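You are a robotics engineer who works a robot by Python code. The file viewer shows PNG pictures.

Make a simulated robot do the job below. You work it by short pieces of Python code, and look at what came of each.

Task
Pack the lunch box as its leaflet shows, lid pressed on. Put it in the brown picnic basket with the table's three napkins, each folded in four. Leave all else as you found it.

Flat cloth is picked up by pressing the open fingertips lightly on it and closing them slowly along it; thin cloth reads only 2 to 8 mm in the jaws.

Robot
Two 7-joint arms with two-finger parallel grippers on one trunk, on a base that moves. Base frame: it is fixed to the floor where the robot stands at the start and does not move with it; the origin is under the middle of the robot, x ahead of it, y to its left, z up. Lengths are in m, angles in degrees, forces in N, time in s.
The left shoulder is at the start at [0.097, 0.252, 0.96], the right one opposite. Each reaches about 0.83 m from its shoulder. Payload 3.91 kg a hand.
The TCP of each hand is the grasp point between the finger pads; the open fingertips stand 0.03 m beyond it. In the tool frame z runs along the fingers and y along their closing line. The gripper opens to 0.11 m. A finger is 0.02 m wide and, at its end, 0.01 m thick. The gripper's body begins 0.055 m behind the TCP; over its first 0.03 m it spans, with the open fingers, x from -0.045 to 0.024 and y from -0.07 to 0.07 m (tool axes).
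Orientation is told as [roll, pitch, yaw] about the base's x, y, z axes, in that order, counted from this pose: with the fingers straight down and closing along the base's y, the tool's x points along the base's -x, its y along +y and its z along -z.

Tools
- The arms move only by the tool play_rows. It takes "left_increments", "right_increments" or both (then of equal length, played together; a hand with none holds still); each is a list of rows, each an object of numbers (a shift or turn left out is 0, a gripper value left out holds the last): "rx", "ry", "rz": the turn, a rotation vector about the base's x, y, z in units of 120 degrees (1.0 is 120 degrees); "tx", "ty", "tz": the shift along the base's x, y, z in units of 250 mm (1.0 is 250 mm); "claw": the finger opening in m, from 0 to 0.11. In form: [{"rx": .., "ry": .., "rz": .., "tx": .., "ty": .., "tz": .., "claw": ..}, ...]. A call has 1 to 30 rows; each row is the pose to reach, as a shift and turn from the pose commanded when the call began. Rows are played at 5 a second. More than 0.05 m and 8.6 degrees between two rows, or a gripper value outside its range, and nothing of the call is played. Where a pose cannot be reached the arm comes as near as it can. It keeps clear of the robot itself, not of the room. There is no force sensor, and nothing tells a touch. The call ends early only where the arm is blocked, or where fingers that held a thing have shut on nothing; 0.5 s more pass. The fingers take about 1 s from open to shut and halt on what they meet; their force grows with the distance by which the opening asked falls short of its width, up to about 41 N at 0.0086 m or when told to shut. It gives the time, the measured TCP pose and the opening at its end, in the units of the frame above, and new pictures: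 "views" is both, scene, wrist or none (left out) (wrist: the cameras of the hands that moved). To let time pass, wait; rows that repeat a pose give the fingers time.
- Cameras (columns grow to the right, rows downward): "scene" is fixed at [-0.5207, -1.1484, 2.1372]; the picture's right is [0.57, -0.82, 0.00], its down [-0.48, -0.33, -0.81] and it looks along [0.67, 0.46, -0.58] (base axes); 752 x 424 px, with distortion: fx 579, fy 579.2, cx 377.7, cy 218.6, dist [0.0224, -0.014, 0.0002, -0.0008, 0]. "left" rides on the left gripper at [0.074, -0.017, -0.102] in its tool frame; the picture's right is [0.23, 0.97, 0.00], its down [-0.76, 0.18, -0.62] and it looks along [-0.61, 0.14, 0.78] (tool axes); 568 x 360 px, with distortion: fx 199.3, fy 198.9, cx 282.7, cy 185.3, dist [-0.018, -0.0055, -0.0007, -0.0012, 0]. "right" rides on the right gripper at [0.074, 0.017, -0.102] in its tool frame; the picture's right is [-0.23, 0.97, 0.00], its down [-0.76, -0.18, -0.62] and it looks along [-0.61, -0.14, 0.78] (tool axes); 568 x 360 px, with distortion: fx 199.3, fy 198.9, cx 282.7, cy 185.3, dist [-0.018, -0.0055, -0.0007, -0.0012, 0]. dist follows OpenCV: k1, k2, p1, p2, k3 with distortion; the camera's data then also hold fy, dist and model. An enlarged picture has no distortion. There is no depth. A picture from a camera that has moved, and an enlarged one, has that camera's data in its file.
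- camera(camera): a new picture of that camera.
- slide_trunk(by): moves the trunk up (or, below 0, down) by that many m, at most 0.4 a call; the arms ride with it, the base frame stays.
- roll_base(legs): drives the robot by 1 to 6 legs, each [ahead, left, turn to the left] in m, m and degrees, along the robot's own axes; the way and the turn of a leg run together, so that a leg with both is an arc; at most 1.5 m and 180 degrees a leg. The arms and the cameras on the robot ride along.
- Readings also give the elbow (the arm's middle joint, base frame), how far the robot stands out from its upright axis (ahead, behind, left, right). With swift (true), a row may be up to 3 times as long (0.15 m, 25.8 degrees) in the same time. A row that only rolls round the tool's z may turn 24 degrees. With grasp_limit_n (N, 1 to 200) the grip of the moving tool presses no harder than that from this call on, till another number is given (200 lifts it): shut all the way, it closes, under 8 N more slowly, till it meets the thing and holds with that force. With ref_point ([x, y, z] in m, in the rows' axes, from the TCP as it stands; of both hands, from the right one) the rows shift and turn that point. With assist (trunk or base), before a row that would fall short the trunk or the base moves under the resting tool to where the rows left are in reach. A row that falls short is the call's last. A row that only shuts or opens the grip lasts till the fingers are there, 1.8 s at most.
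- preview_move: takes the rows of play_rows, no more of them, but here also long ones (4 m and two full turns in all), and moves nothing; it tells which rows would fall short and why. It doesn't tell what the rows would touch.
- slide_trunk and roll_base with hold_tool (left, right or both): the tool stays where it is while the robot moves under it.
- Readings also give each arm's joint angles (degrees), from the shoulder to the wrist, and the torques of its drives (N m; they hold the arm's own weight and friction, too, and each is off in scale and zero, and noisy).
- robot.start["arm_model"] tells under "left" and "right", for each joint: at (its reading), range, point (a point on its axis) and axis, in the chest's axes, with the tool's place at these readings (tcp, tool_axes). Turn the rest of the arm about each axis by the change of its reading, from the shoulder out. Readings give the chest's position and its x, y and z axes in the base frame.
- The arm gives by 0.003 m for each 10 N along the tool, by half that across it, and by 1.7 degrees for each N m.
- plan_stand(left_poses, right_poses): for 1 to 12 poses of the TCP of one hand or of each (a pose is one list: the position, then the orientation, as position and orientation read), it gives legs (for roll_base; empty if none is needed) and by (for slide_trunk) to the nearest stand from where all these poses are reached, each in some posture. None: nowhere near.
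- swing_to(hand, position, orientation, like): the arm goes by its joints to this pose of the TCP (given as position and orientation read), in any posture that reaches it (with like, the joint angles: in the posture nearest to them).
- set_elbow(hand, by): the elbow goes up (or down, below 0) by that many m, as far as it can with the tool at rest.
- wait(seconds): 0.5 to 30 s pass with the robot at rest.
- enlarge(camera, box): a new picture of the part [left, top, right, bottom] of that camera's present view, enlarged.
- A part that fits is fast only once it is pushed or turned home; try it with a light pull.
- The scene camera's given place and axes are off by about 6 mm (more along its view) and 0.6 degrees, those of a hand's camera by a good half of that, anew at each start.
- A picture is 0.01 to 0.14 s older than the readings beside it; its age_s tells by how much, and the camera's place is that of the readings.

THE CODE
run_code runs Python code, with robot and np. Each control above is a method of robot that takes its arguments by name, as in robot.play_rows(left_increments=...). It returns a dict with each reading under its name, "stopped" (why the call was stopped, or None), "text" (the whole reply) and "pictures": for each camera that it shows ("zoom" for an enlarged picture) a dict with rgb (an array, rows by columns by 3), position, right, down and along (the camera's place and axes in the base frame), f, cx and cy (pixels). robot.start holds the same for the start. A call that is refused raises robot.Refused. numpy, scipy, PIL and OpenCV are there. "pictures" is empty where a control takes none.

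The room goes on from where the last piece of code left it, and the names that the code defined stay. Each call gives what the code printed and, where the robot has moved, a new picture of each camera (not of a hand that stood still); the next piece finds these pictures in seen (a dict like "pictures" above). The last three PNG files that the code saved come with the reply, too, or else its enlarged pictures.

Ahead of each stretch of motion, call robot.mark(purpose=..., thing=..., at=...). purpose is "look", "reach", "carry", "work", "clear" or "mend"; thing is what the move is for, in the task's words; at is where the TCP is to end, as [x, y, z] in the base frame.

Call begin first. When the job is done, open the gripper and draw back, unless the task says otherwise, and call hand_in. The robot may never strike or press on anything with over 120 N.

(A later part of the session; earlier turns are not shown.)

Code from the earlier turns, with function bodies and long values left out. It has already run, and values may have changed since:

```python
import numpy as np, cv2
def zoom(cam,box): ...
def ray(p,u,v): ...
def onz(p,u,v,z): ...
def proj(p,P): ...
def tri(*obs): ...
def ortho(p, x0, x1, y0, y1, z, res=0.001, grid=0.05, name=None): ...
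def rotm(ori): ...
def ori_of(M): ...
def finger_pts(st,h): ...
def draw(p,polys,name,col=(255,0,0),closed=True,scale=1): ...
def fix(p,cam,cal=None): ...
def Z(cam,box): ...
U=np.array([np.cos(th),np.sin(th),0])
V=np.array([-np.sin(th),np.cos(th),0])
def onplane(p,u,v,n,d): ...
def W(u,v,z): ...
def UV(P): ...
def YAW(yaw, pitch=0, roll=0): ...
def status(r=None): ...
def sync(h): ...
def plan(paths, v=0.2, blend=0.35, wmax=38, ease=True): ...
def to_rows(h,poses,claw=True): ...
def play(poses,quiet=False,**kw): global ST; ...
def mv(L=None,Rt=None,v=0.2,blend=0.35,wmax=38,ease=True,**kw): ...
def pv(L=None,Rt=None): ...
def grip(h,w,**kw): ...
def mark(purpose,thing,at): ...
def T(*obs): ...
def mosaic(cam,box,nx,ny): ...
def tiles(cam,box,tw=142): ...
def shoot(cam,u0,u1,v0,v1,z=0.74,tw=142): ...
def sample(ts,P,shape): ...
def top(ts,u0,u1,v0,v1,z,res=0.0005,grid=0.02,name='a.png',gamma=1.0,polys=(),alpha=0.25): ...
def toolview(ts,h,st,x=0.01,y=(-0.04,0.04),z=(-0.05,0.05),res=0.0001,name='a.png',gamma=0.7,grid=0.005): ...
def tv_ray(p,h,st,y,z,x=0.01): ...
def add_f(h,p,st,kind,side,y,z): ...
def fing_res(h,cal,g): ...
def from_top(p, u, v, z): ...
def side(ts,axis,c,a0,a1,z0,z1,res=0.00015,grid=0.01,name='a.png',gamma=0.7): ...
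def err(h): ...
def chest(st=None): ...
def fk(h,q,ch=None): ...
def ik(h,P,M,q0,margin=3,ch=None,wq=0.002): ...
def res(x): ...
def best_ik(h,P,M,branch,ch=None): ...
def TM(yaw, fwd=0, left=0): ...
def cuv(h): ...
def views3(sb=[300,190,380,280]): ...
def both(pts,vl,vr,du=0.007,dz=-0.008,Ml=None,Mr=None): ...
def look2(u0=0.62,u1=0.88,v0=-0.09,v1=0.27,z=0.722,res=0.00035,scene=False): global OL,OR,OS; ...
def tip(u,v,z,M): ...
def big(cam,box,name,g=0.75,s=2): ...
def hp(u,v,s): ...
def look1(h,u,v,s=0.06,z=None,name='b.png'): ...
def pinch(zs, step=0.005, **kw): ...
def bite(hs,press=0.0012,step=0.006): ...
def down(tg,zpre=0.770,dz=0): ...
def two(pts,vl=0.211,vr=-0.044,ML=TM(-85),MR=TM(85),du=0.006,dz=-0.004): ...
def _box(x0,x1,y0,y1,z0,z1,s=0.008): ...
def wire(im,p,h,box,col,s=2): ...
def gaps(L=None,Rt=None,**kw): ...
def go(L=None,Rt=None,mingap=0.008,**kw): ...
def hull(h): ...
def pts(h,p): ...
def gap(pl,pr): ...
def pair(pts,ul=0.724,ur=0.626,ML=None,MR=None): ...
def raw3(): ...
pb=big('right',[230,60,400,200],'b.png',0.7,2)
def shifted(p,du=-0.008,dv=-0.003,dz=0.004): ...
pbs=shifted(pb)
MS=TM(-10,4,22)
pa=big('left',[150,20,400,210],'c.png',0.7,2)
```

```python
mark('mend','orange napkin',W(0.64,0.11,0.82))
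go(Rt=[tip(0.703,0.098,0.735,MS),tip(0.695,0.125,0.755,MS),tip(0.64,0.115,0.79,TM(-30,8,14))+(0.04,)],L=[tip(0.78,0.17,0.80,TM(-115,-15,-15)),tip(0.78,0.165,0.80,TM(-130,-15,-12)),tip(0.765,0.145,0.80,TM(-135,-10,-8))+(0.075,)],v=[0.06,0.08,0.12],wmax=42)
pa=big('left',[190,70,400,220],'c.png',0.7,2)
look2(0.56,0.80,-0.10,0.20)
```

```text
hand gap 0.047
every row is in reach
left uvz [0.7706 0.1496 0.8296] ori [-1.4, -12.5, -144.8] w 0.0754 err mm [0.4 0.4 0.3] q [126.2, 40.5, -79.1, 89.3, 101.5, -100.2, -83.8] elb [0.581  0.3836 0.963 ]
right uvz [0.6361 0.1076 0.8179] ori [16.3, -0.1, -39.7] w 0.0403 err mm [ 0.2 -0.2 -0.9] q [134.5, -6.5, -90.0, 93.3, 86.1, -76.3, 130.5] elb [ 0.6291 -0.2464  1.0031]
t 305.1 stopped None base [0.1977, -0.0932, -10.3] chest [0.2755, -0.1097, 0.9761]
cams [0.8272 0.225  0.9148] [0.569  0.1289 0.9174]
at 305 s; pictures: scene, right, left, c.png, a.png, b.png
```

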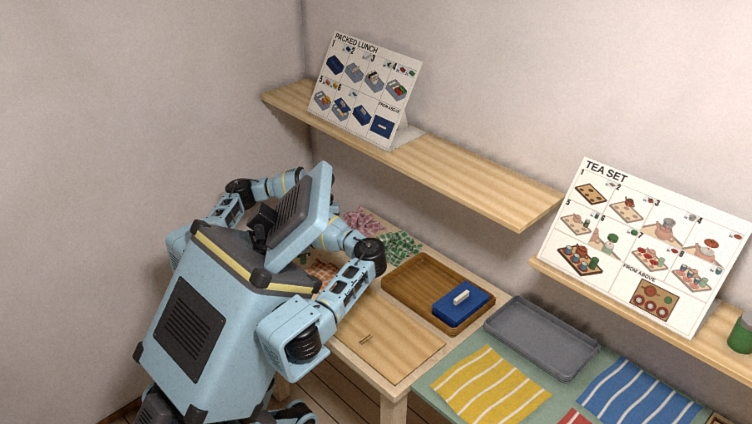

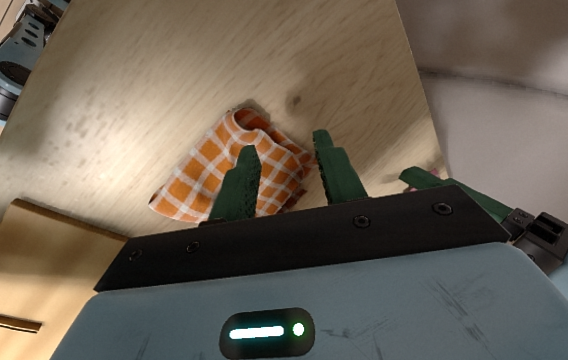

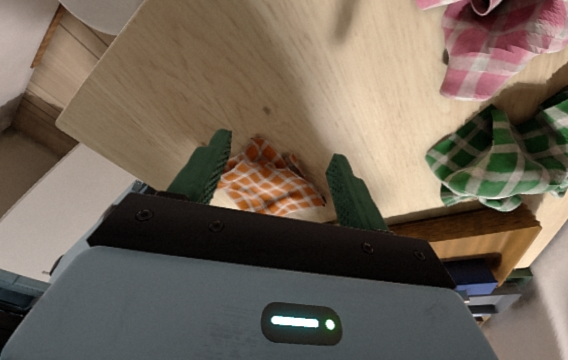

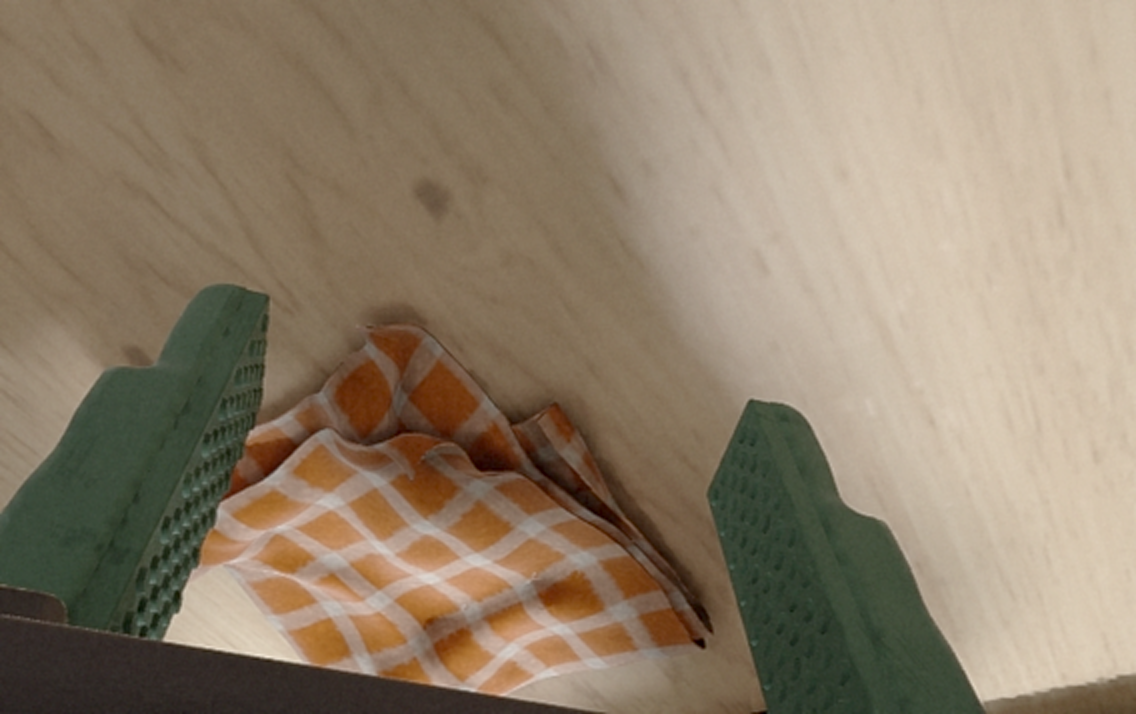

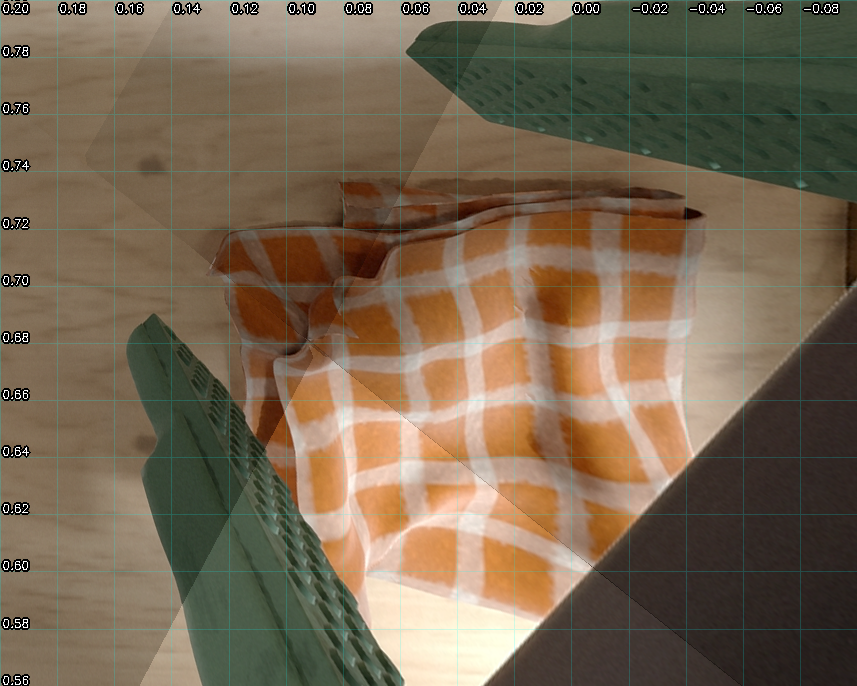

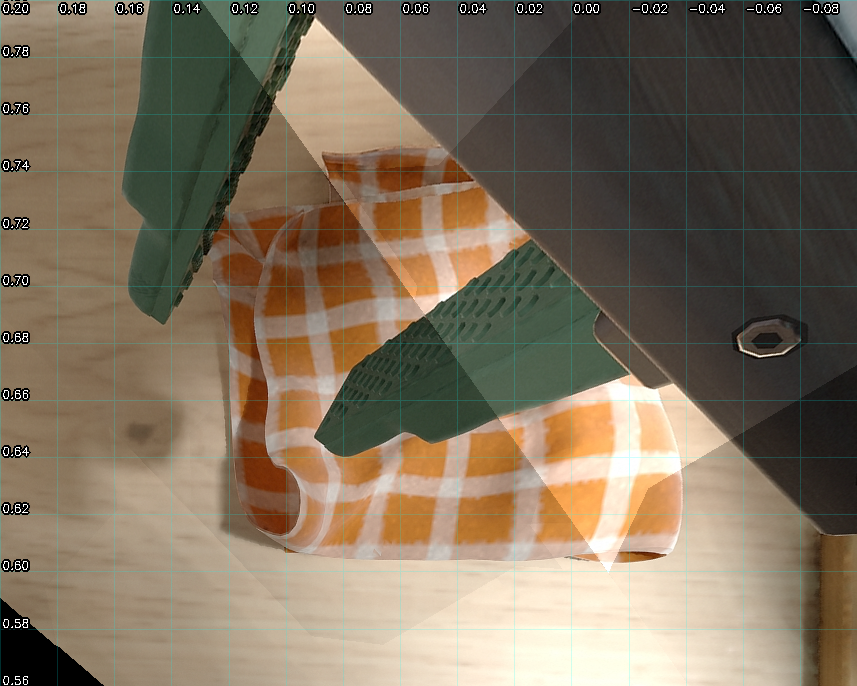

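```python
MLn=TM(-45,5,-5); MRn=TM(45,5,5)
La=tip(0.603,0.105,0.775,MLn); Ra=tip(0.608,-0.028,0.77,MRn)
MLb=TM(-60,30,-22); MRb=TM(60,30,0)
print(gap(La,Ra),gap(tip(0.92,-0.19,0.87,MLb),tip(0.925,-0.315,0.87,MRb)))
t=pv(L=[tip(0.70,0.17,0.80,TM(-90,0,-8)),La,tip(0.70,0.05,0.88,TM(-55,25,-10)),tip(0.92,-0.19,0.89,MLb),tip(0.92,-0.19,0.85,MLb),tip(0.845,-0.19,0.74,TM(-50,15,-18))],
     Rt=[tip(0.62,0.02,0.79,TM(8,6,9)),Ra,tip(0.705,-0.075,0.88,TM(55,25,4)),tip(0.925,-0.315,0.89,MRb),tip(0.925,-0.315,0.85,MRb),tip(0.85,-0.315,0.74,TM(50,15,0))])
mark('reach','orange napkin',La[0])
go(L=[tip(0.70,0.16,0.80,TM(-90,0,-8)),La+(0.06,)],Rt=[tip(0.62,0.02,0.79,TM(8,6,9)),Ra+(0.05,)],v=0.15,wmax=42)
look1('left',0.62,0.10,name='a.png'); look1('right',0.62,-0.03,name='b.png')
```

```text
0.029 0.052
every row is in reach
hand gap 0.029
every row is in reach
left uvz [0.6007 0.1078 0.805 ] ori [0.1, -7.1, -55.1] w 0.0612 err mm [0.3 0.1 0.2] q [128.5, 50.8, -84.1, 138.1, 90.3, -88.8, 42.7] elb [0.5427 0.4297 0.9691]
right uvz [ 0.6055 -0.0302  0.7996] ori [0.1, -7.0, 35.0] w 0.0505 err mm [ 0.2  0.4 -0.2] q [135.3, 11.6, -92.2, 116.1, 90.4, -82.4, 59.4] elb [ 0.6339 -0.3525  1.0059]
t 308.0 stopped None base [0.1977, -0.0932, -10.3] chest [0.2755, -0.1097, 0.9753]
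left cam [0.5288 0.1565 0.8984]
right cam [ 0.5389 -0.0787  0.8899]
at 308 s; pictures: scene, right, left, a.png, b.png
```

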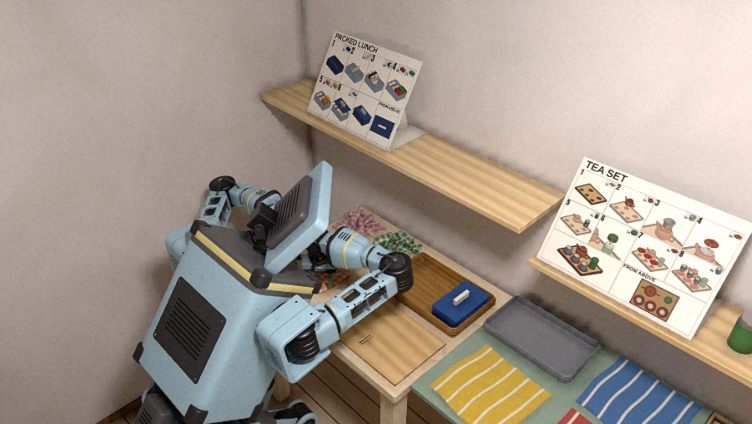

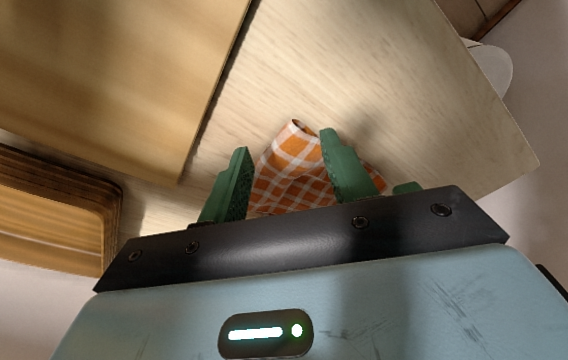

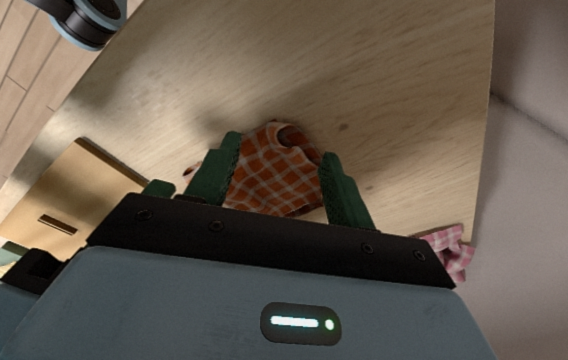

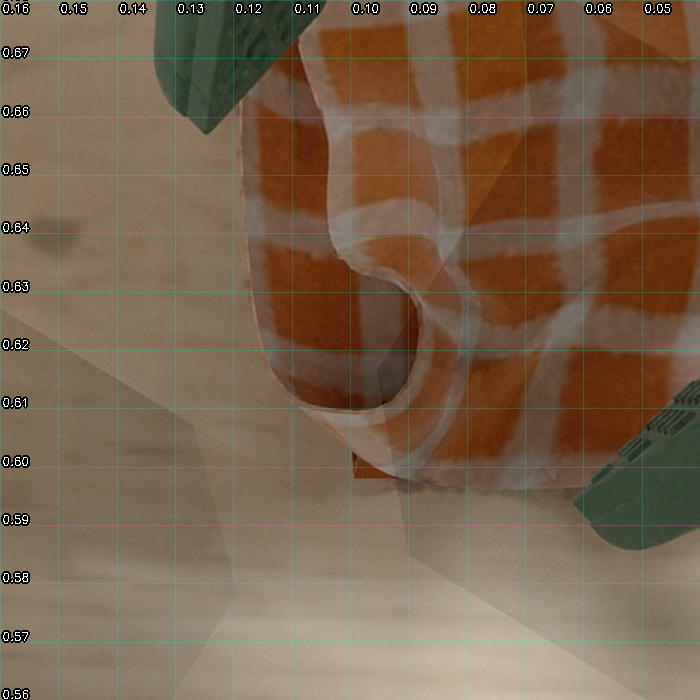

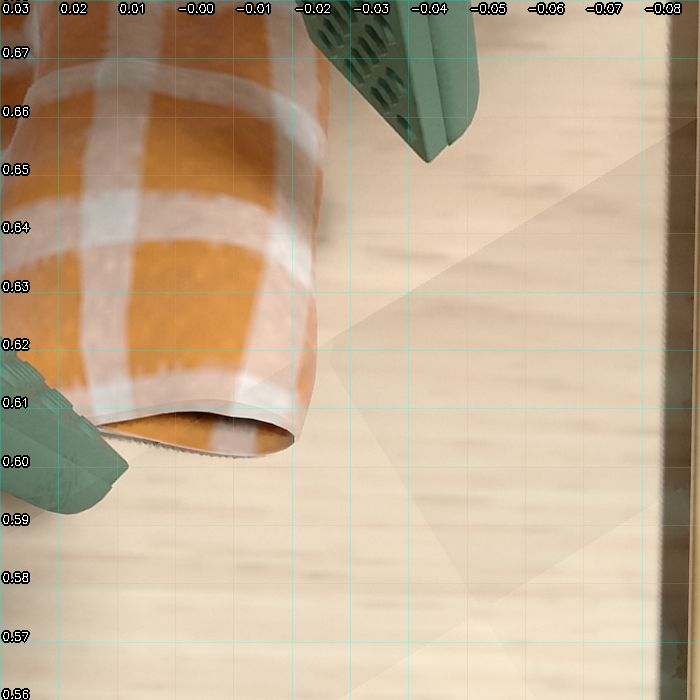

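```python
MLn=TM(-42,6,-5.5); MRn=TM(45,6,6)
mark('reach','orange napkin',W(0.607,0.10,0.753))
down({'left':(0.610,0.0985,MLn,0.074),'right':(0.609,-0.019,MRn,0.058)},zpre=0.785,dz=0.002)
bite(['left','right'],step=0.08)
pa=big('left',[190,90,380,220],'a.png',0.7,2)
pb=big('right',[190,90,380,220],'b.png',0.7,2)
pc=big('scene',[300,255,345,300],'c.png',0.8,1.5)
```

```text
hand gap 0.014
every row is in reach
{'left': (array([ 0.3, -0.4,  0.8]), 0.7535, 0.0734), 'right': (array([0.2, 0.2, 1.9]), 0.7501, 0.0583)}
pinch {'left': (0.002, array([-0.2, -0.3,  1. ])), 'right': (0.002, array([-1.3,  1.2,  1. ]))} 1.6 s
at 311 s; pictures: scene, right, left, a.png, b.png, c.png
```

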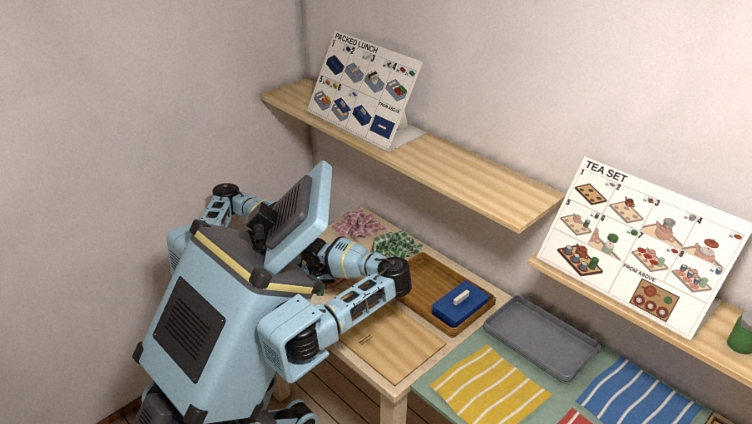

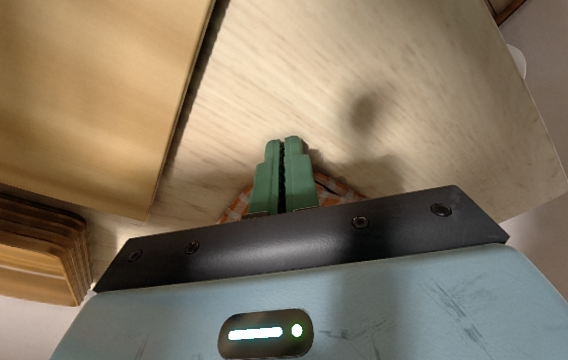

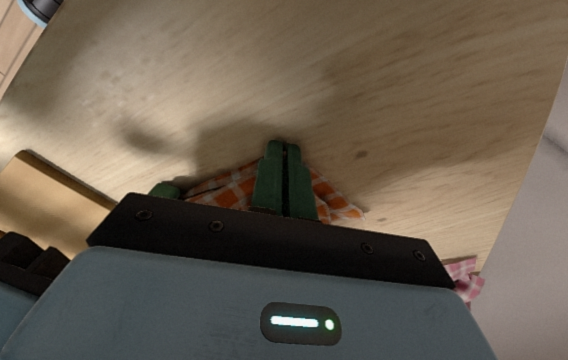

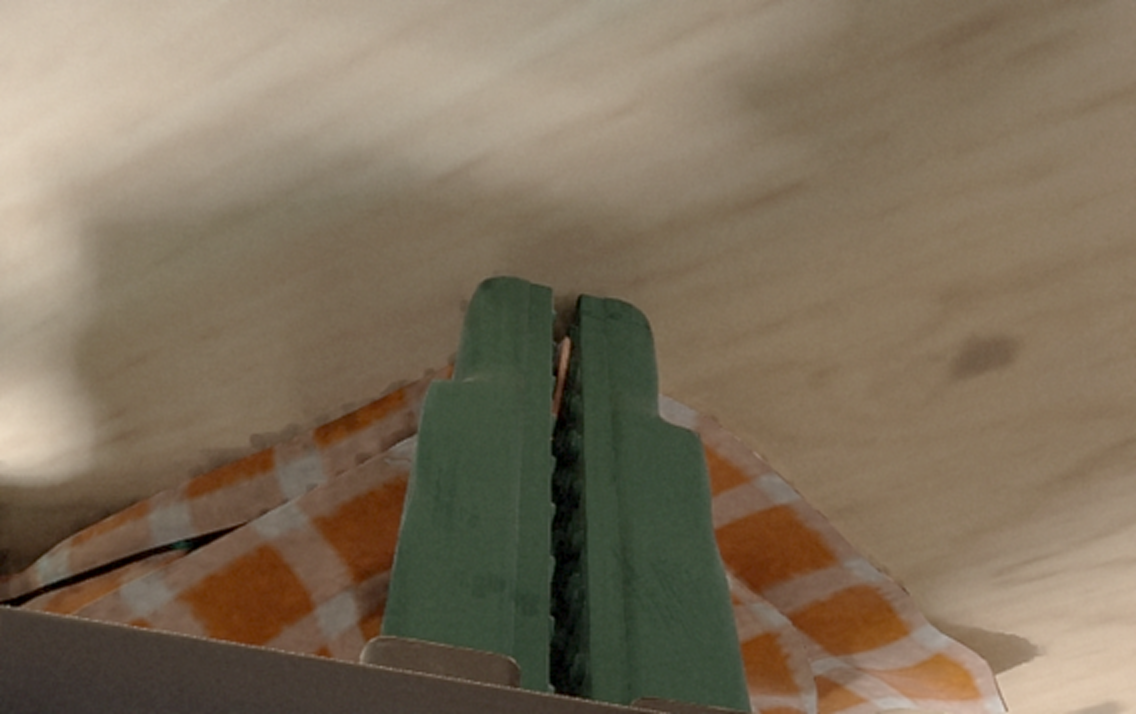

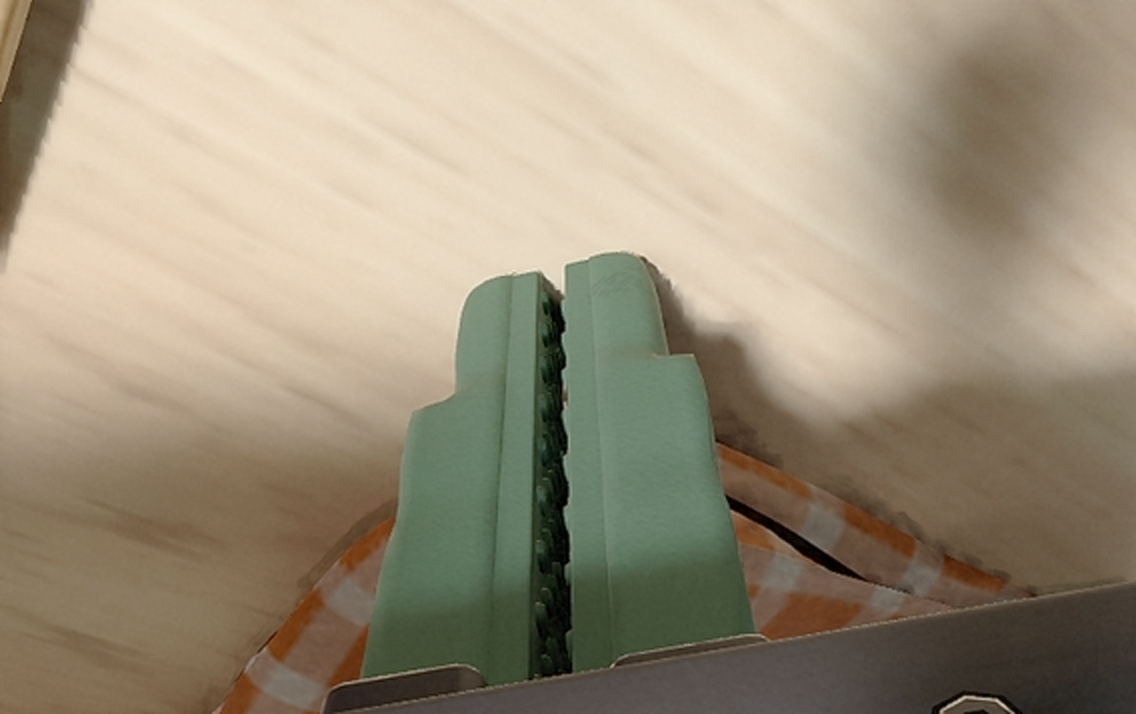

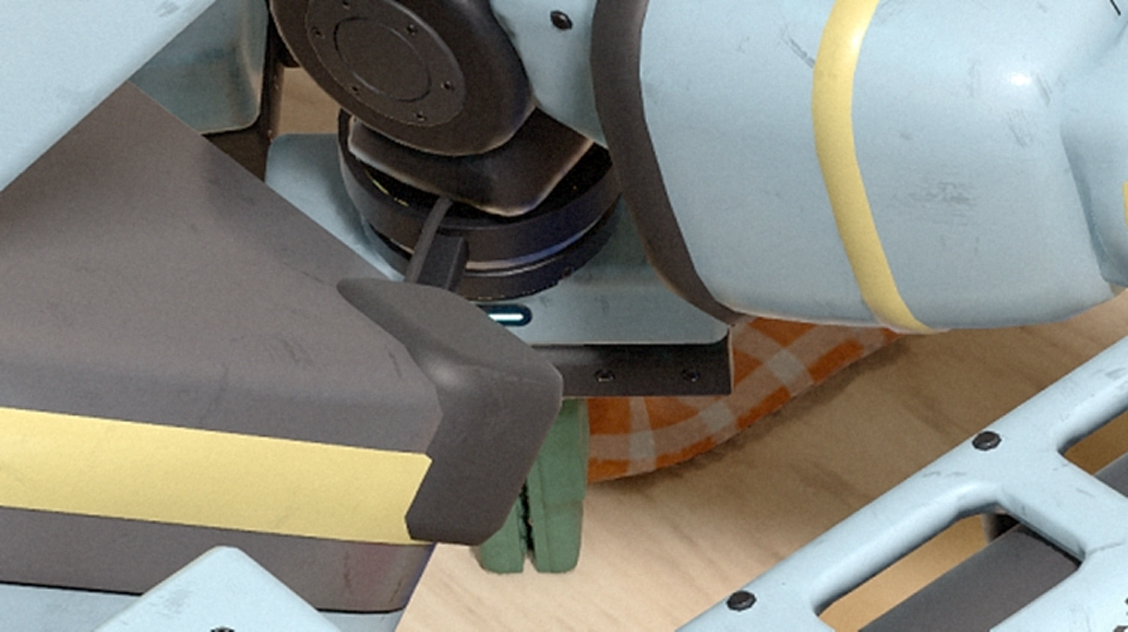

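```python
def side2(pts,sep=0.116):
    # (u, v of the middle, tip z, forward lean, left hand's side lean, right hand's side lean)
    return dict(L=[tip(u,v+sep/2,z,TM(-44,f,-a)) for u,v,z,f,a,b in pts],Rt=[tip(u+0.003,v-sep/2,z-0.004,TM(45,f,b)) for u,v,z,f,a,b in pts])
mark('carry','orange napkin',W(0.72,-0.15,0.90))
go(**side2([(0.62,0.04,0.79,10,7,7),(0.665,0.0,0.865,17,9,6),(0.73,-0.10,0.885,22,12,4)]),v=0.12)
pa=big('left',[150,60,420,230],'a.png',0.7,2)
pb=big('right',[150,60,420,230],'b.png',0.7,2)
pc=big('scene',[330,210,410,290],'c.png',0.8,1.5)
```

```text
hand gap 0.015
every row is in reach
left uvz [ 0.7192 -0.0357  0.9125] ori [7.2, -23.9, -55.6] w 0.002 err mm [0.4 0.3 0.3] q [138.2, 25.0, -80.1, 112.0, 82.7, -87.0, 44.0] elb [0.6165 0.3037 1.027 ]
right uvz [ 0.722  -0.1601  0.9083] ori [-13.2, -17.9, 37.2] w 0.002 err mm [ 0.2 -0.  -0.4] q [145.6, 33.4, -88.6, 115.5, 87.2, -86.9, 37.3] elb [ 0.5828 -0.472   1.0549]
t 314.5 stopped None base [0.1977, -0.0932, -10.3] chest [0.2753, -0.1096, 0.9766]
at 316 s; pictures: scene, right, left, a.png, b.png, c.png
```

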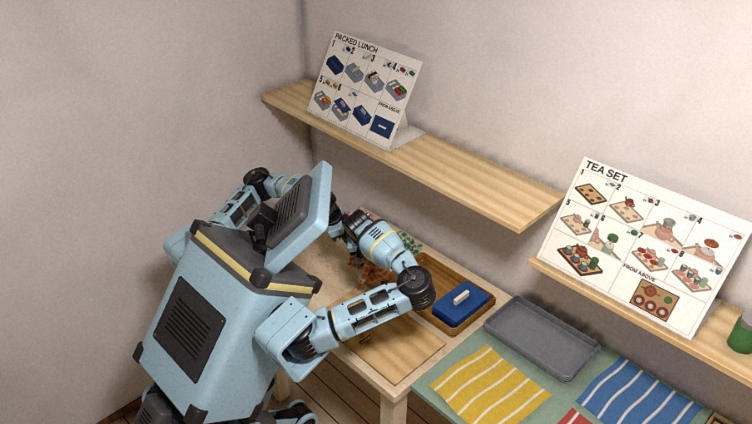

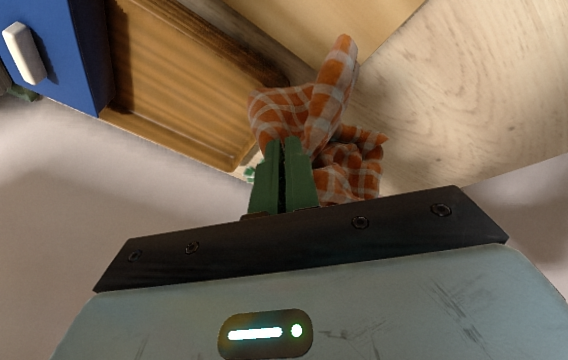

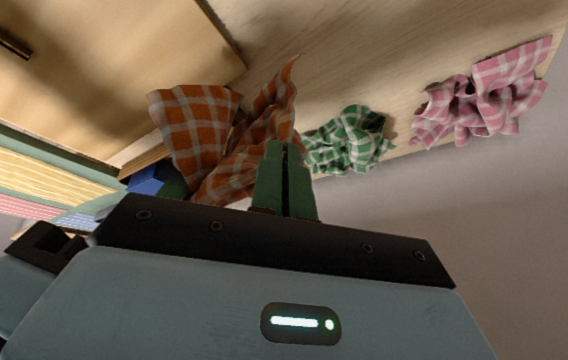

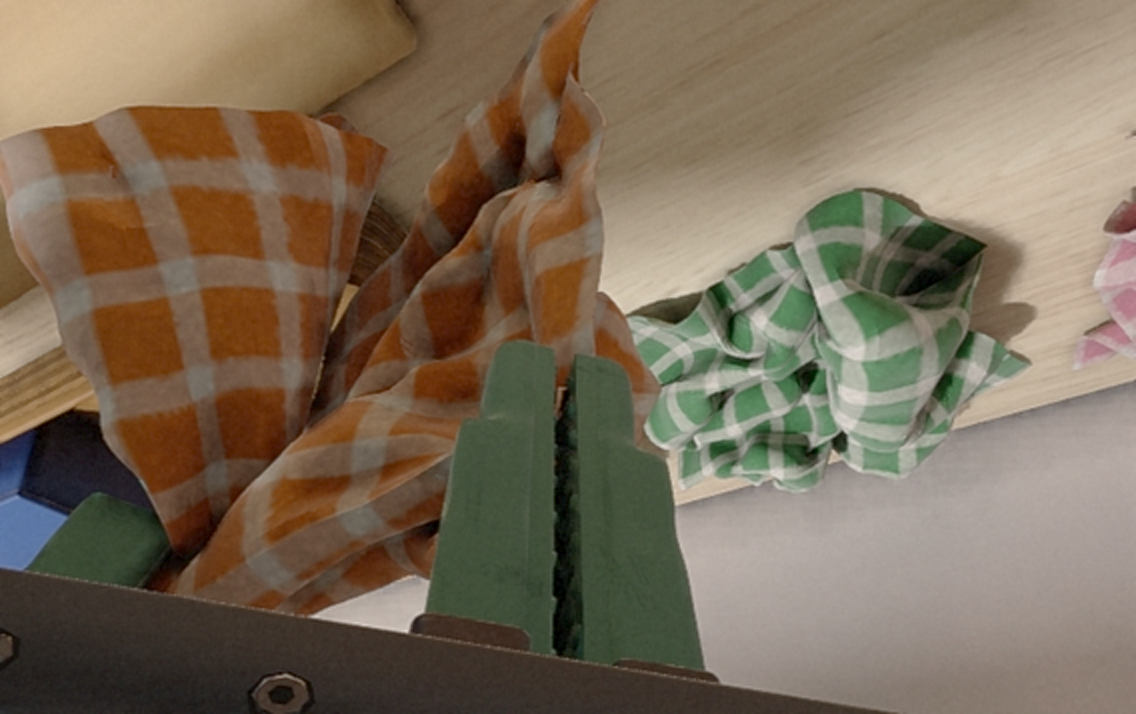

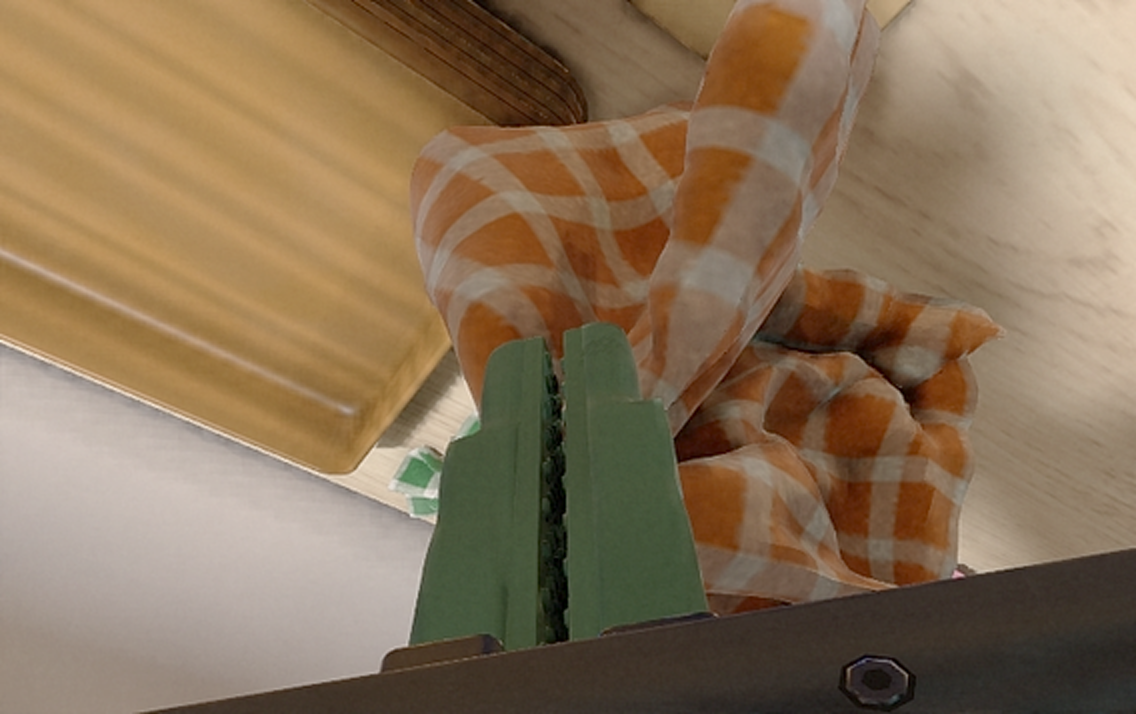

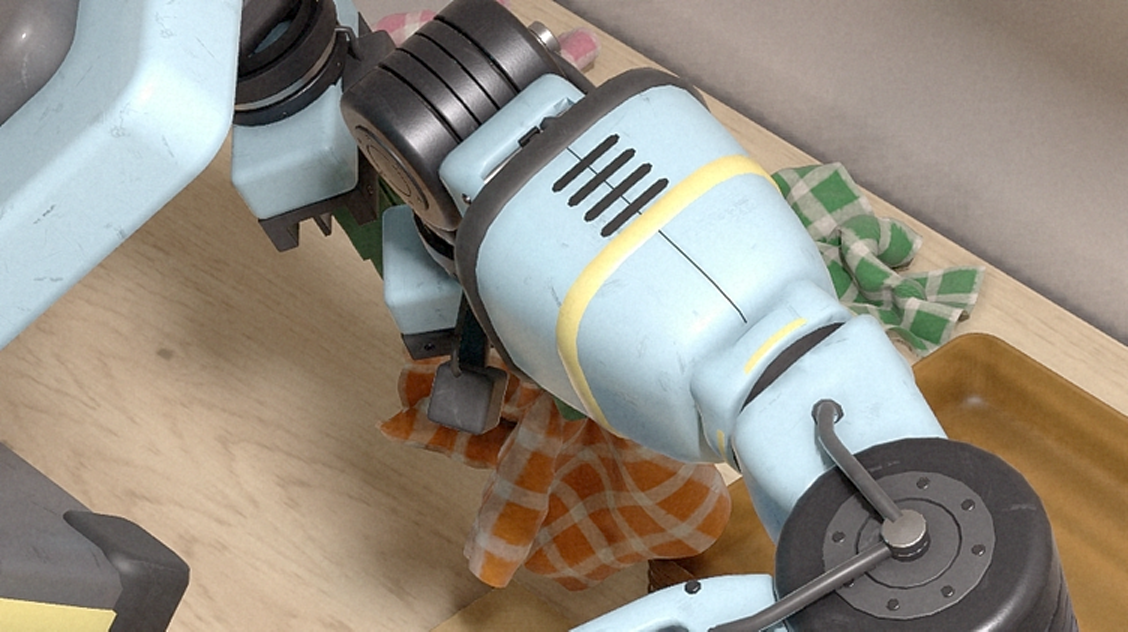

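```python
pa=big('left',[130,35,330,165],'a.png',0.6,2)
pb=big('right',[220,20,420,200],'b.png',0.6,2)
pc=big('scene',[340,250,400,295],'c.png',0.7,1.5)
```

```text
at 316 s; pictures: a.png, b.png, c.png
```

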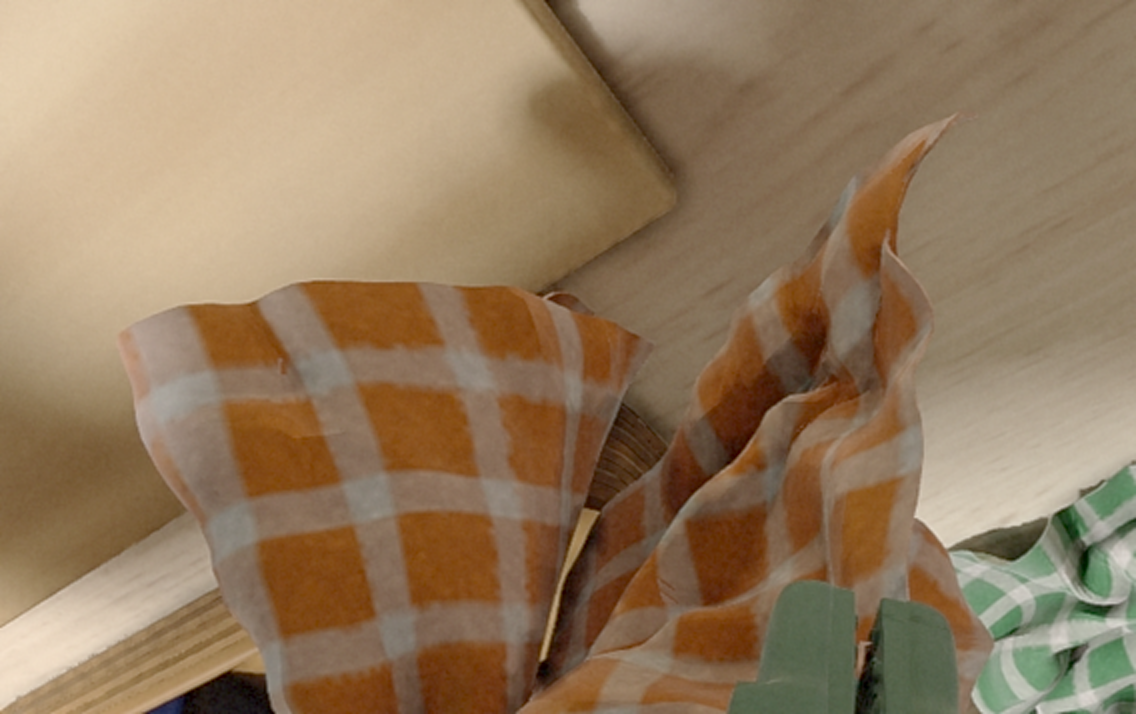

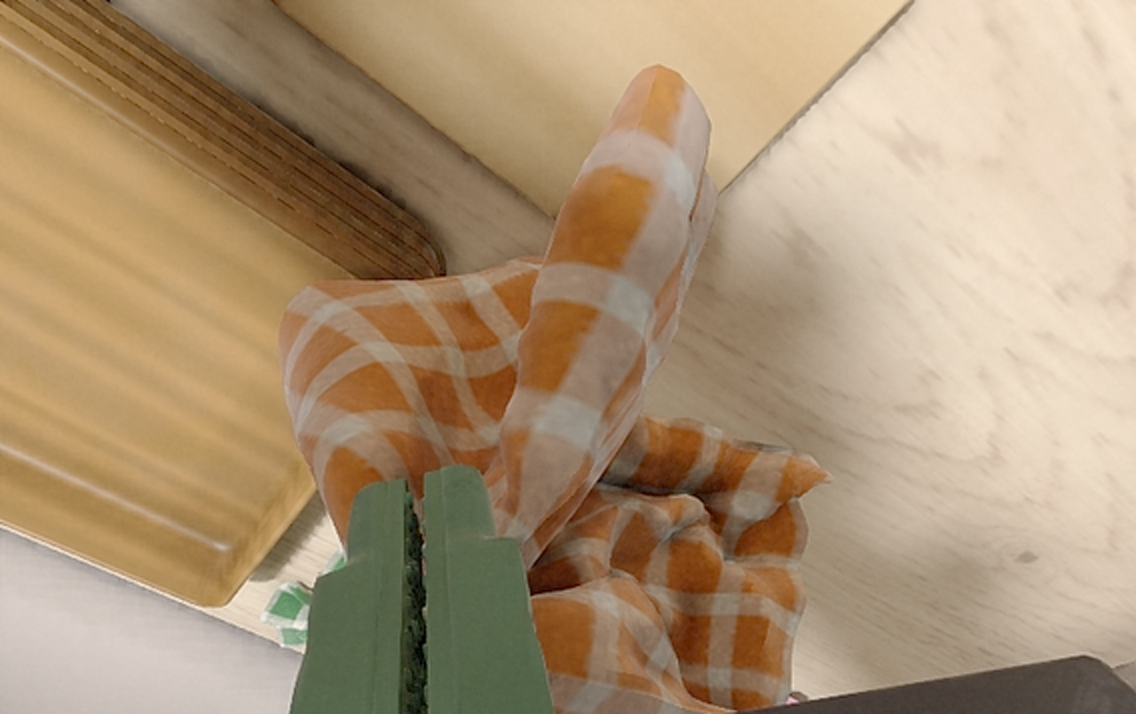

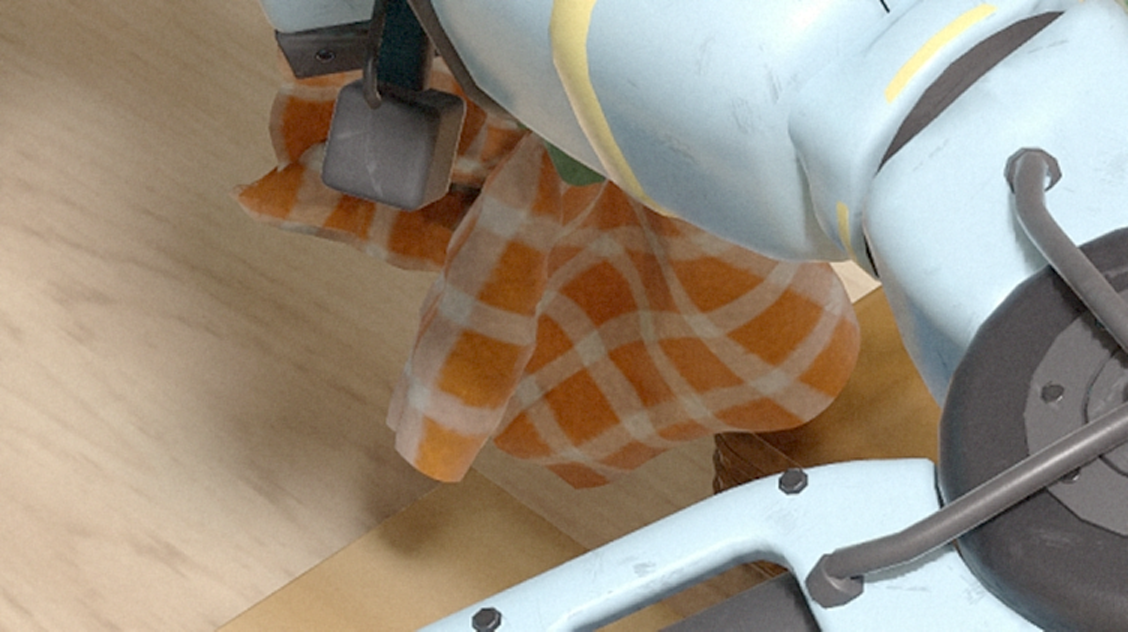

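```python
mark('mend','orange napkin',W(0.62,0.08,0.78))
go(**side2([(0.785,0.01,0.89,25,10,6),(0.735,0.07,0.855,22,9,7),(0.69,0.11,0.82,17,8,7),(0.625,0.14,0.75,9,7,7)]),v=0.11)
pc=big('scene',[295,235,375,320],'c.png',0.8,1.5)
look2(0.56,0.82,-0.10,0.27,res=0.0004)
```

```text
hand gap 0.017
every row is in reach
left uvz [0.6207 0.2015 0.7796] ori [1.0, -11.4, -53.9] w 0.002 err mm [ 0.4 -0.2  0.2] q [123.1, 71.4, -84.5, 138.2, 84.4, -81.8, 23.6] elb [0.4444 0.4968 0.956 ]
right uvz [0.623  0.0783 0.7744] ori [-1.4, -11.0, 35.1] w 0.002 err mm [-0.3 -0.1 -1. ] q [132.0, -6.1, -94.1, 97.2, 83.6, -80.3, 58.9] elb [ 0.6318 -0.249   0.9859]
t 319.7 stopped None base [0.1977, -0.0932, -10.3] chest [0.2753, -0.1096, 0.976]
cams [0.5416 0.2518 0.8657] [0.5507 0.0272 0.8587]
at 320 s; pictures: scene, right, left, c.png, a.png, b.png
```

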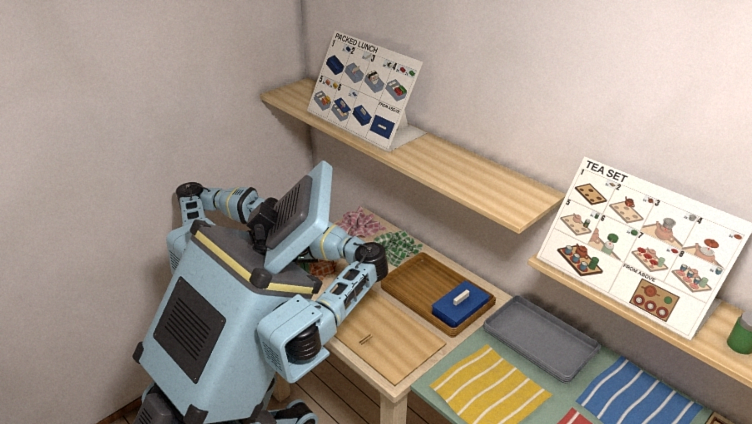

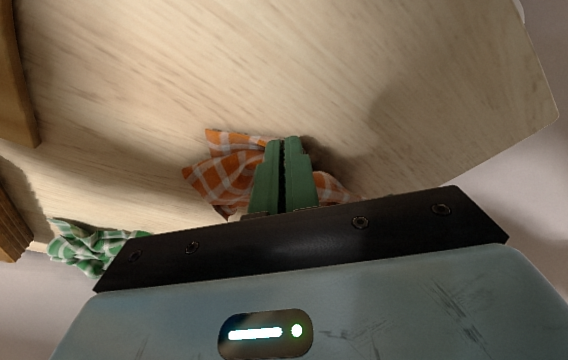

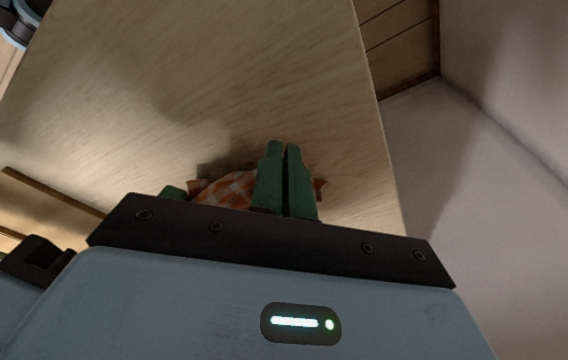

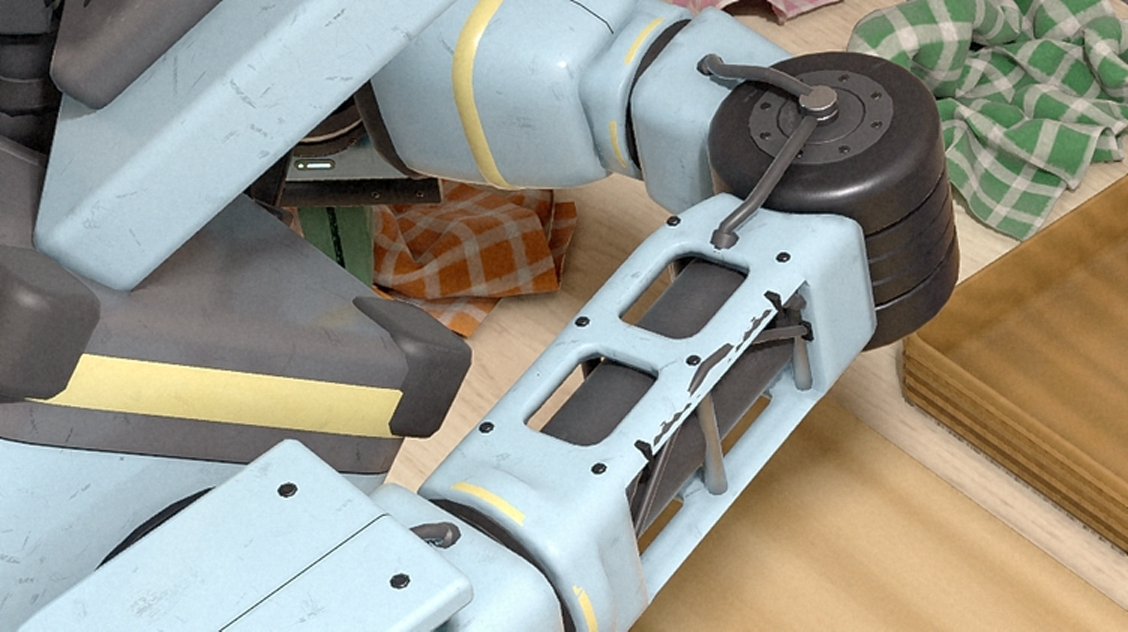

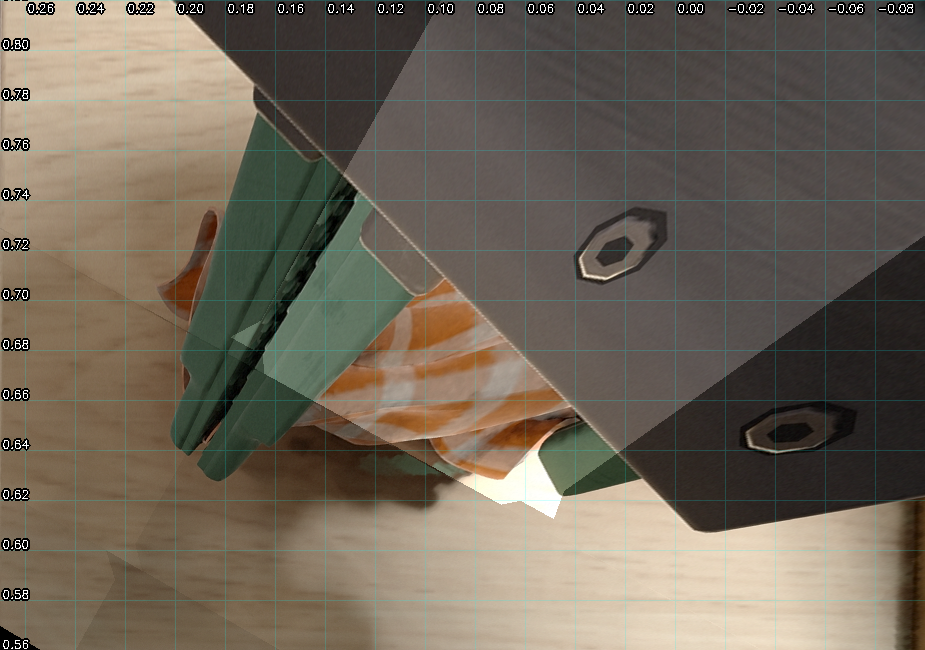

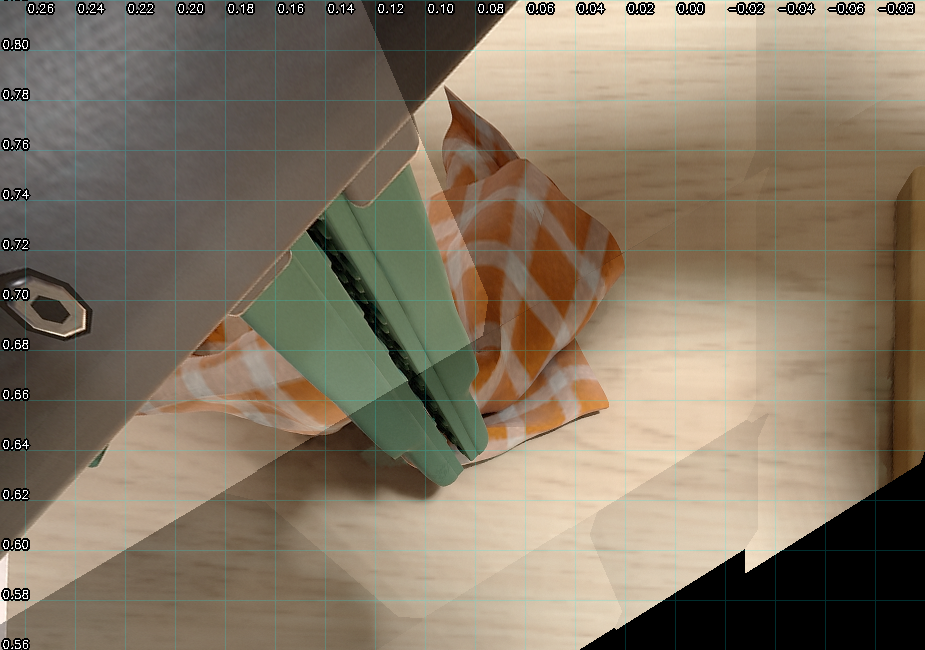

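```python
MRp=TM(65,2,4)
mark('mend','orange napkin',W(0.655,0.035,0.80))
go(Rt=[tip(0.622,0.076,0.748,TM(45,9,7))+(0.022,),tip(0.622,0.055,0.785,TM(52,6,6))+(0.04,),tip(0.655,0.036,0.775,MRp)+(0.05,)],v=[0.03,0.1,0.1])
look1('right',0.67,0.05,name='b.png')
pb=big('right',[170,70,400,230],'a.png',0.7,2)
```

```text
hand gap 0.019
every row is in reach
left uvz [0.6207 0.2014 0.7796] ori [1.1, -11.4, -53.9] w 0.002 err mm [ 0.3 -0.2  0.2] q [123.0, 71.3, -84.6, 138.2, 84.2, -81.8, 23.7] elb [0.4444 0.4968 0.956 ]
right uvz [0.6539 0.0342 0.804 ] ori [-0.2, -4.2, 55.3] w 0.051 err mm [-0.1  0.3 -0.9] q [133.1, 0.4, -90.6, 94.2, 93.3, -85.4, 28.2] elb [ 0.6354 -0.287   0.9961]
t 321.8 stopped None base [0.1977, -0.0932, -10.3] chest [0.2753, -0.1096, 0.9767]
right cam [ 0.6092 -0.0304  0.8982]
at 322 s; pictures: scene, right, b.png, a.png
```

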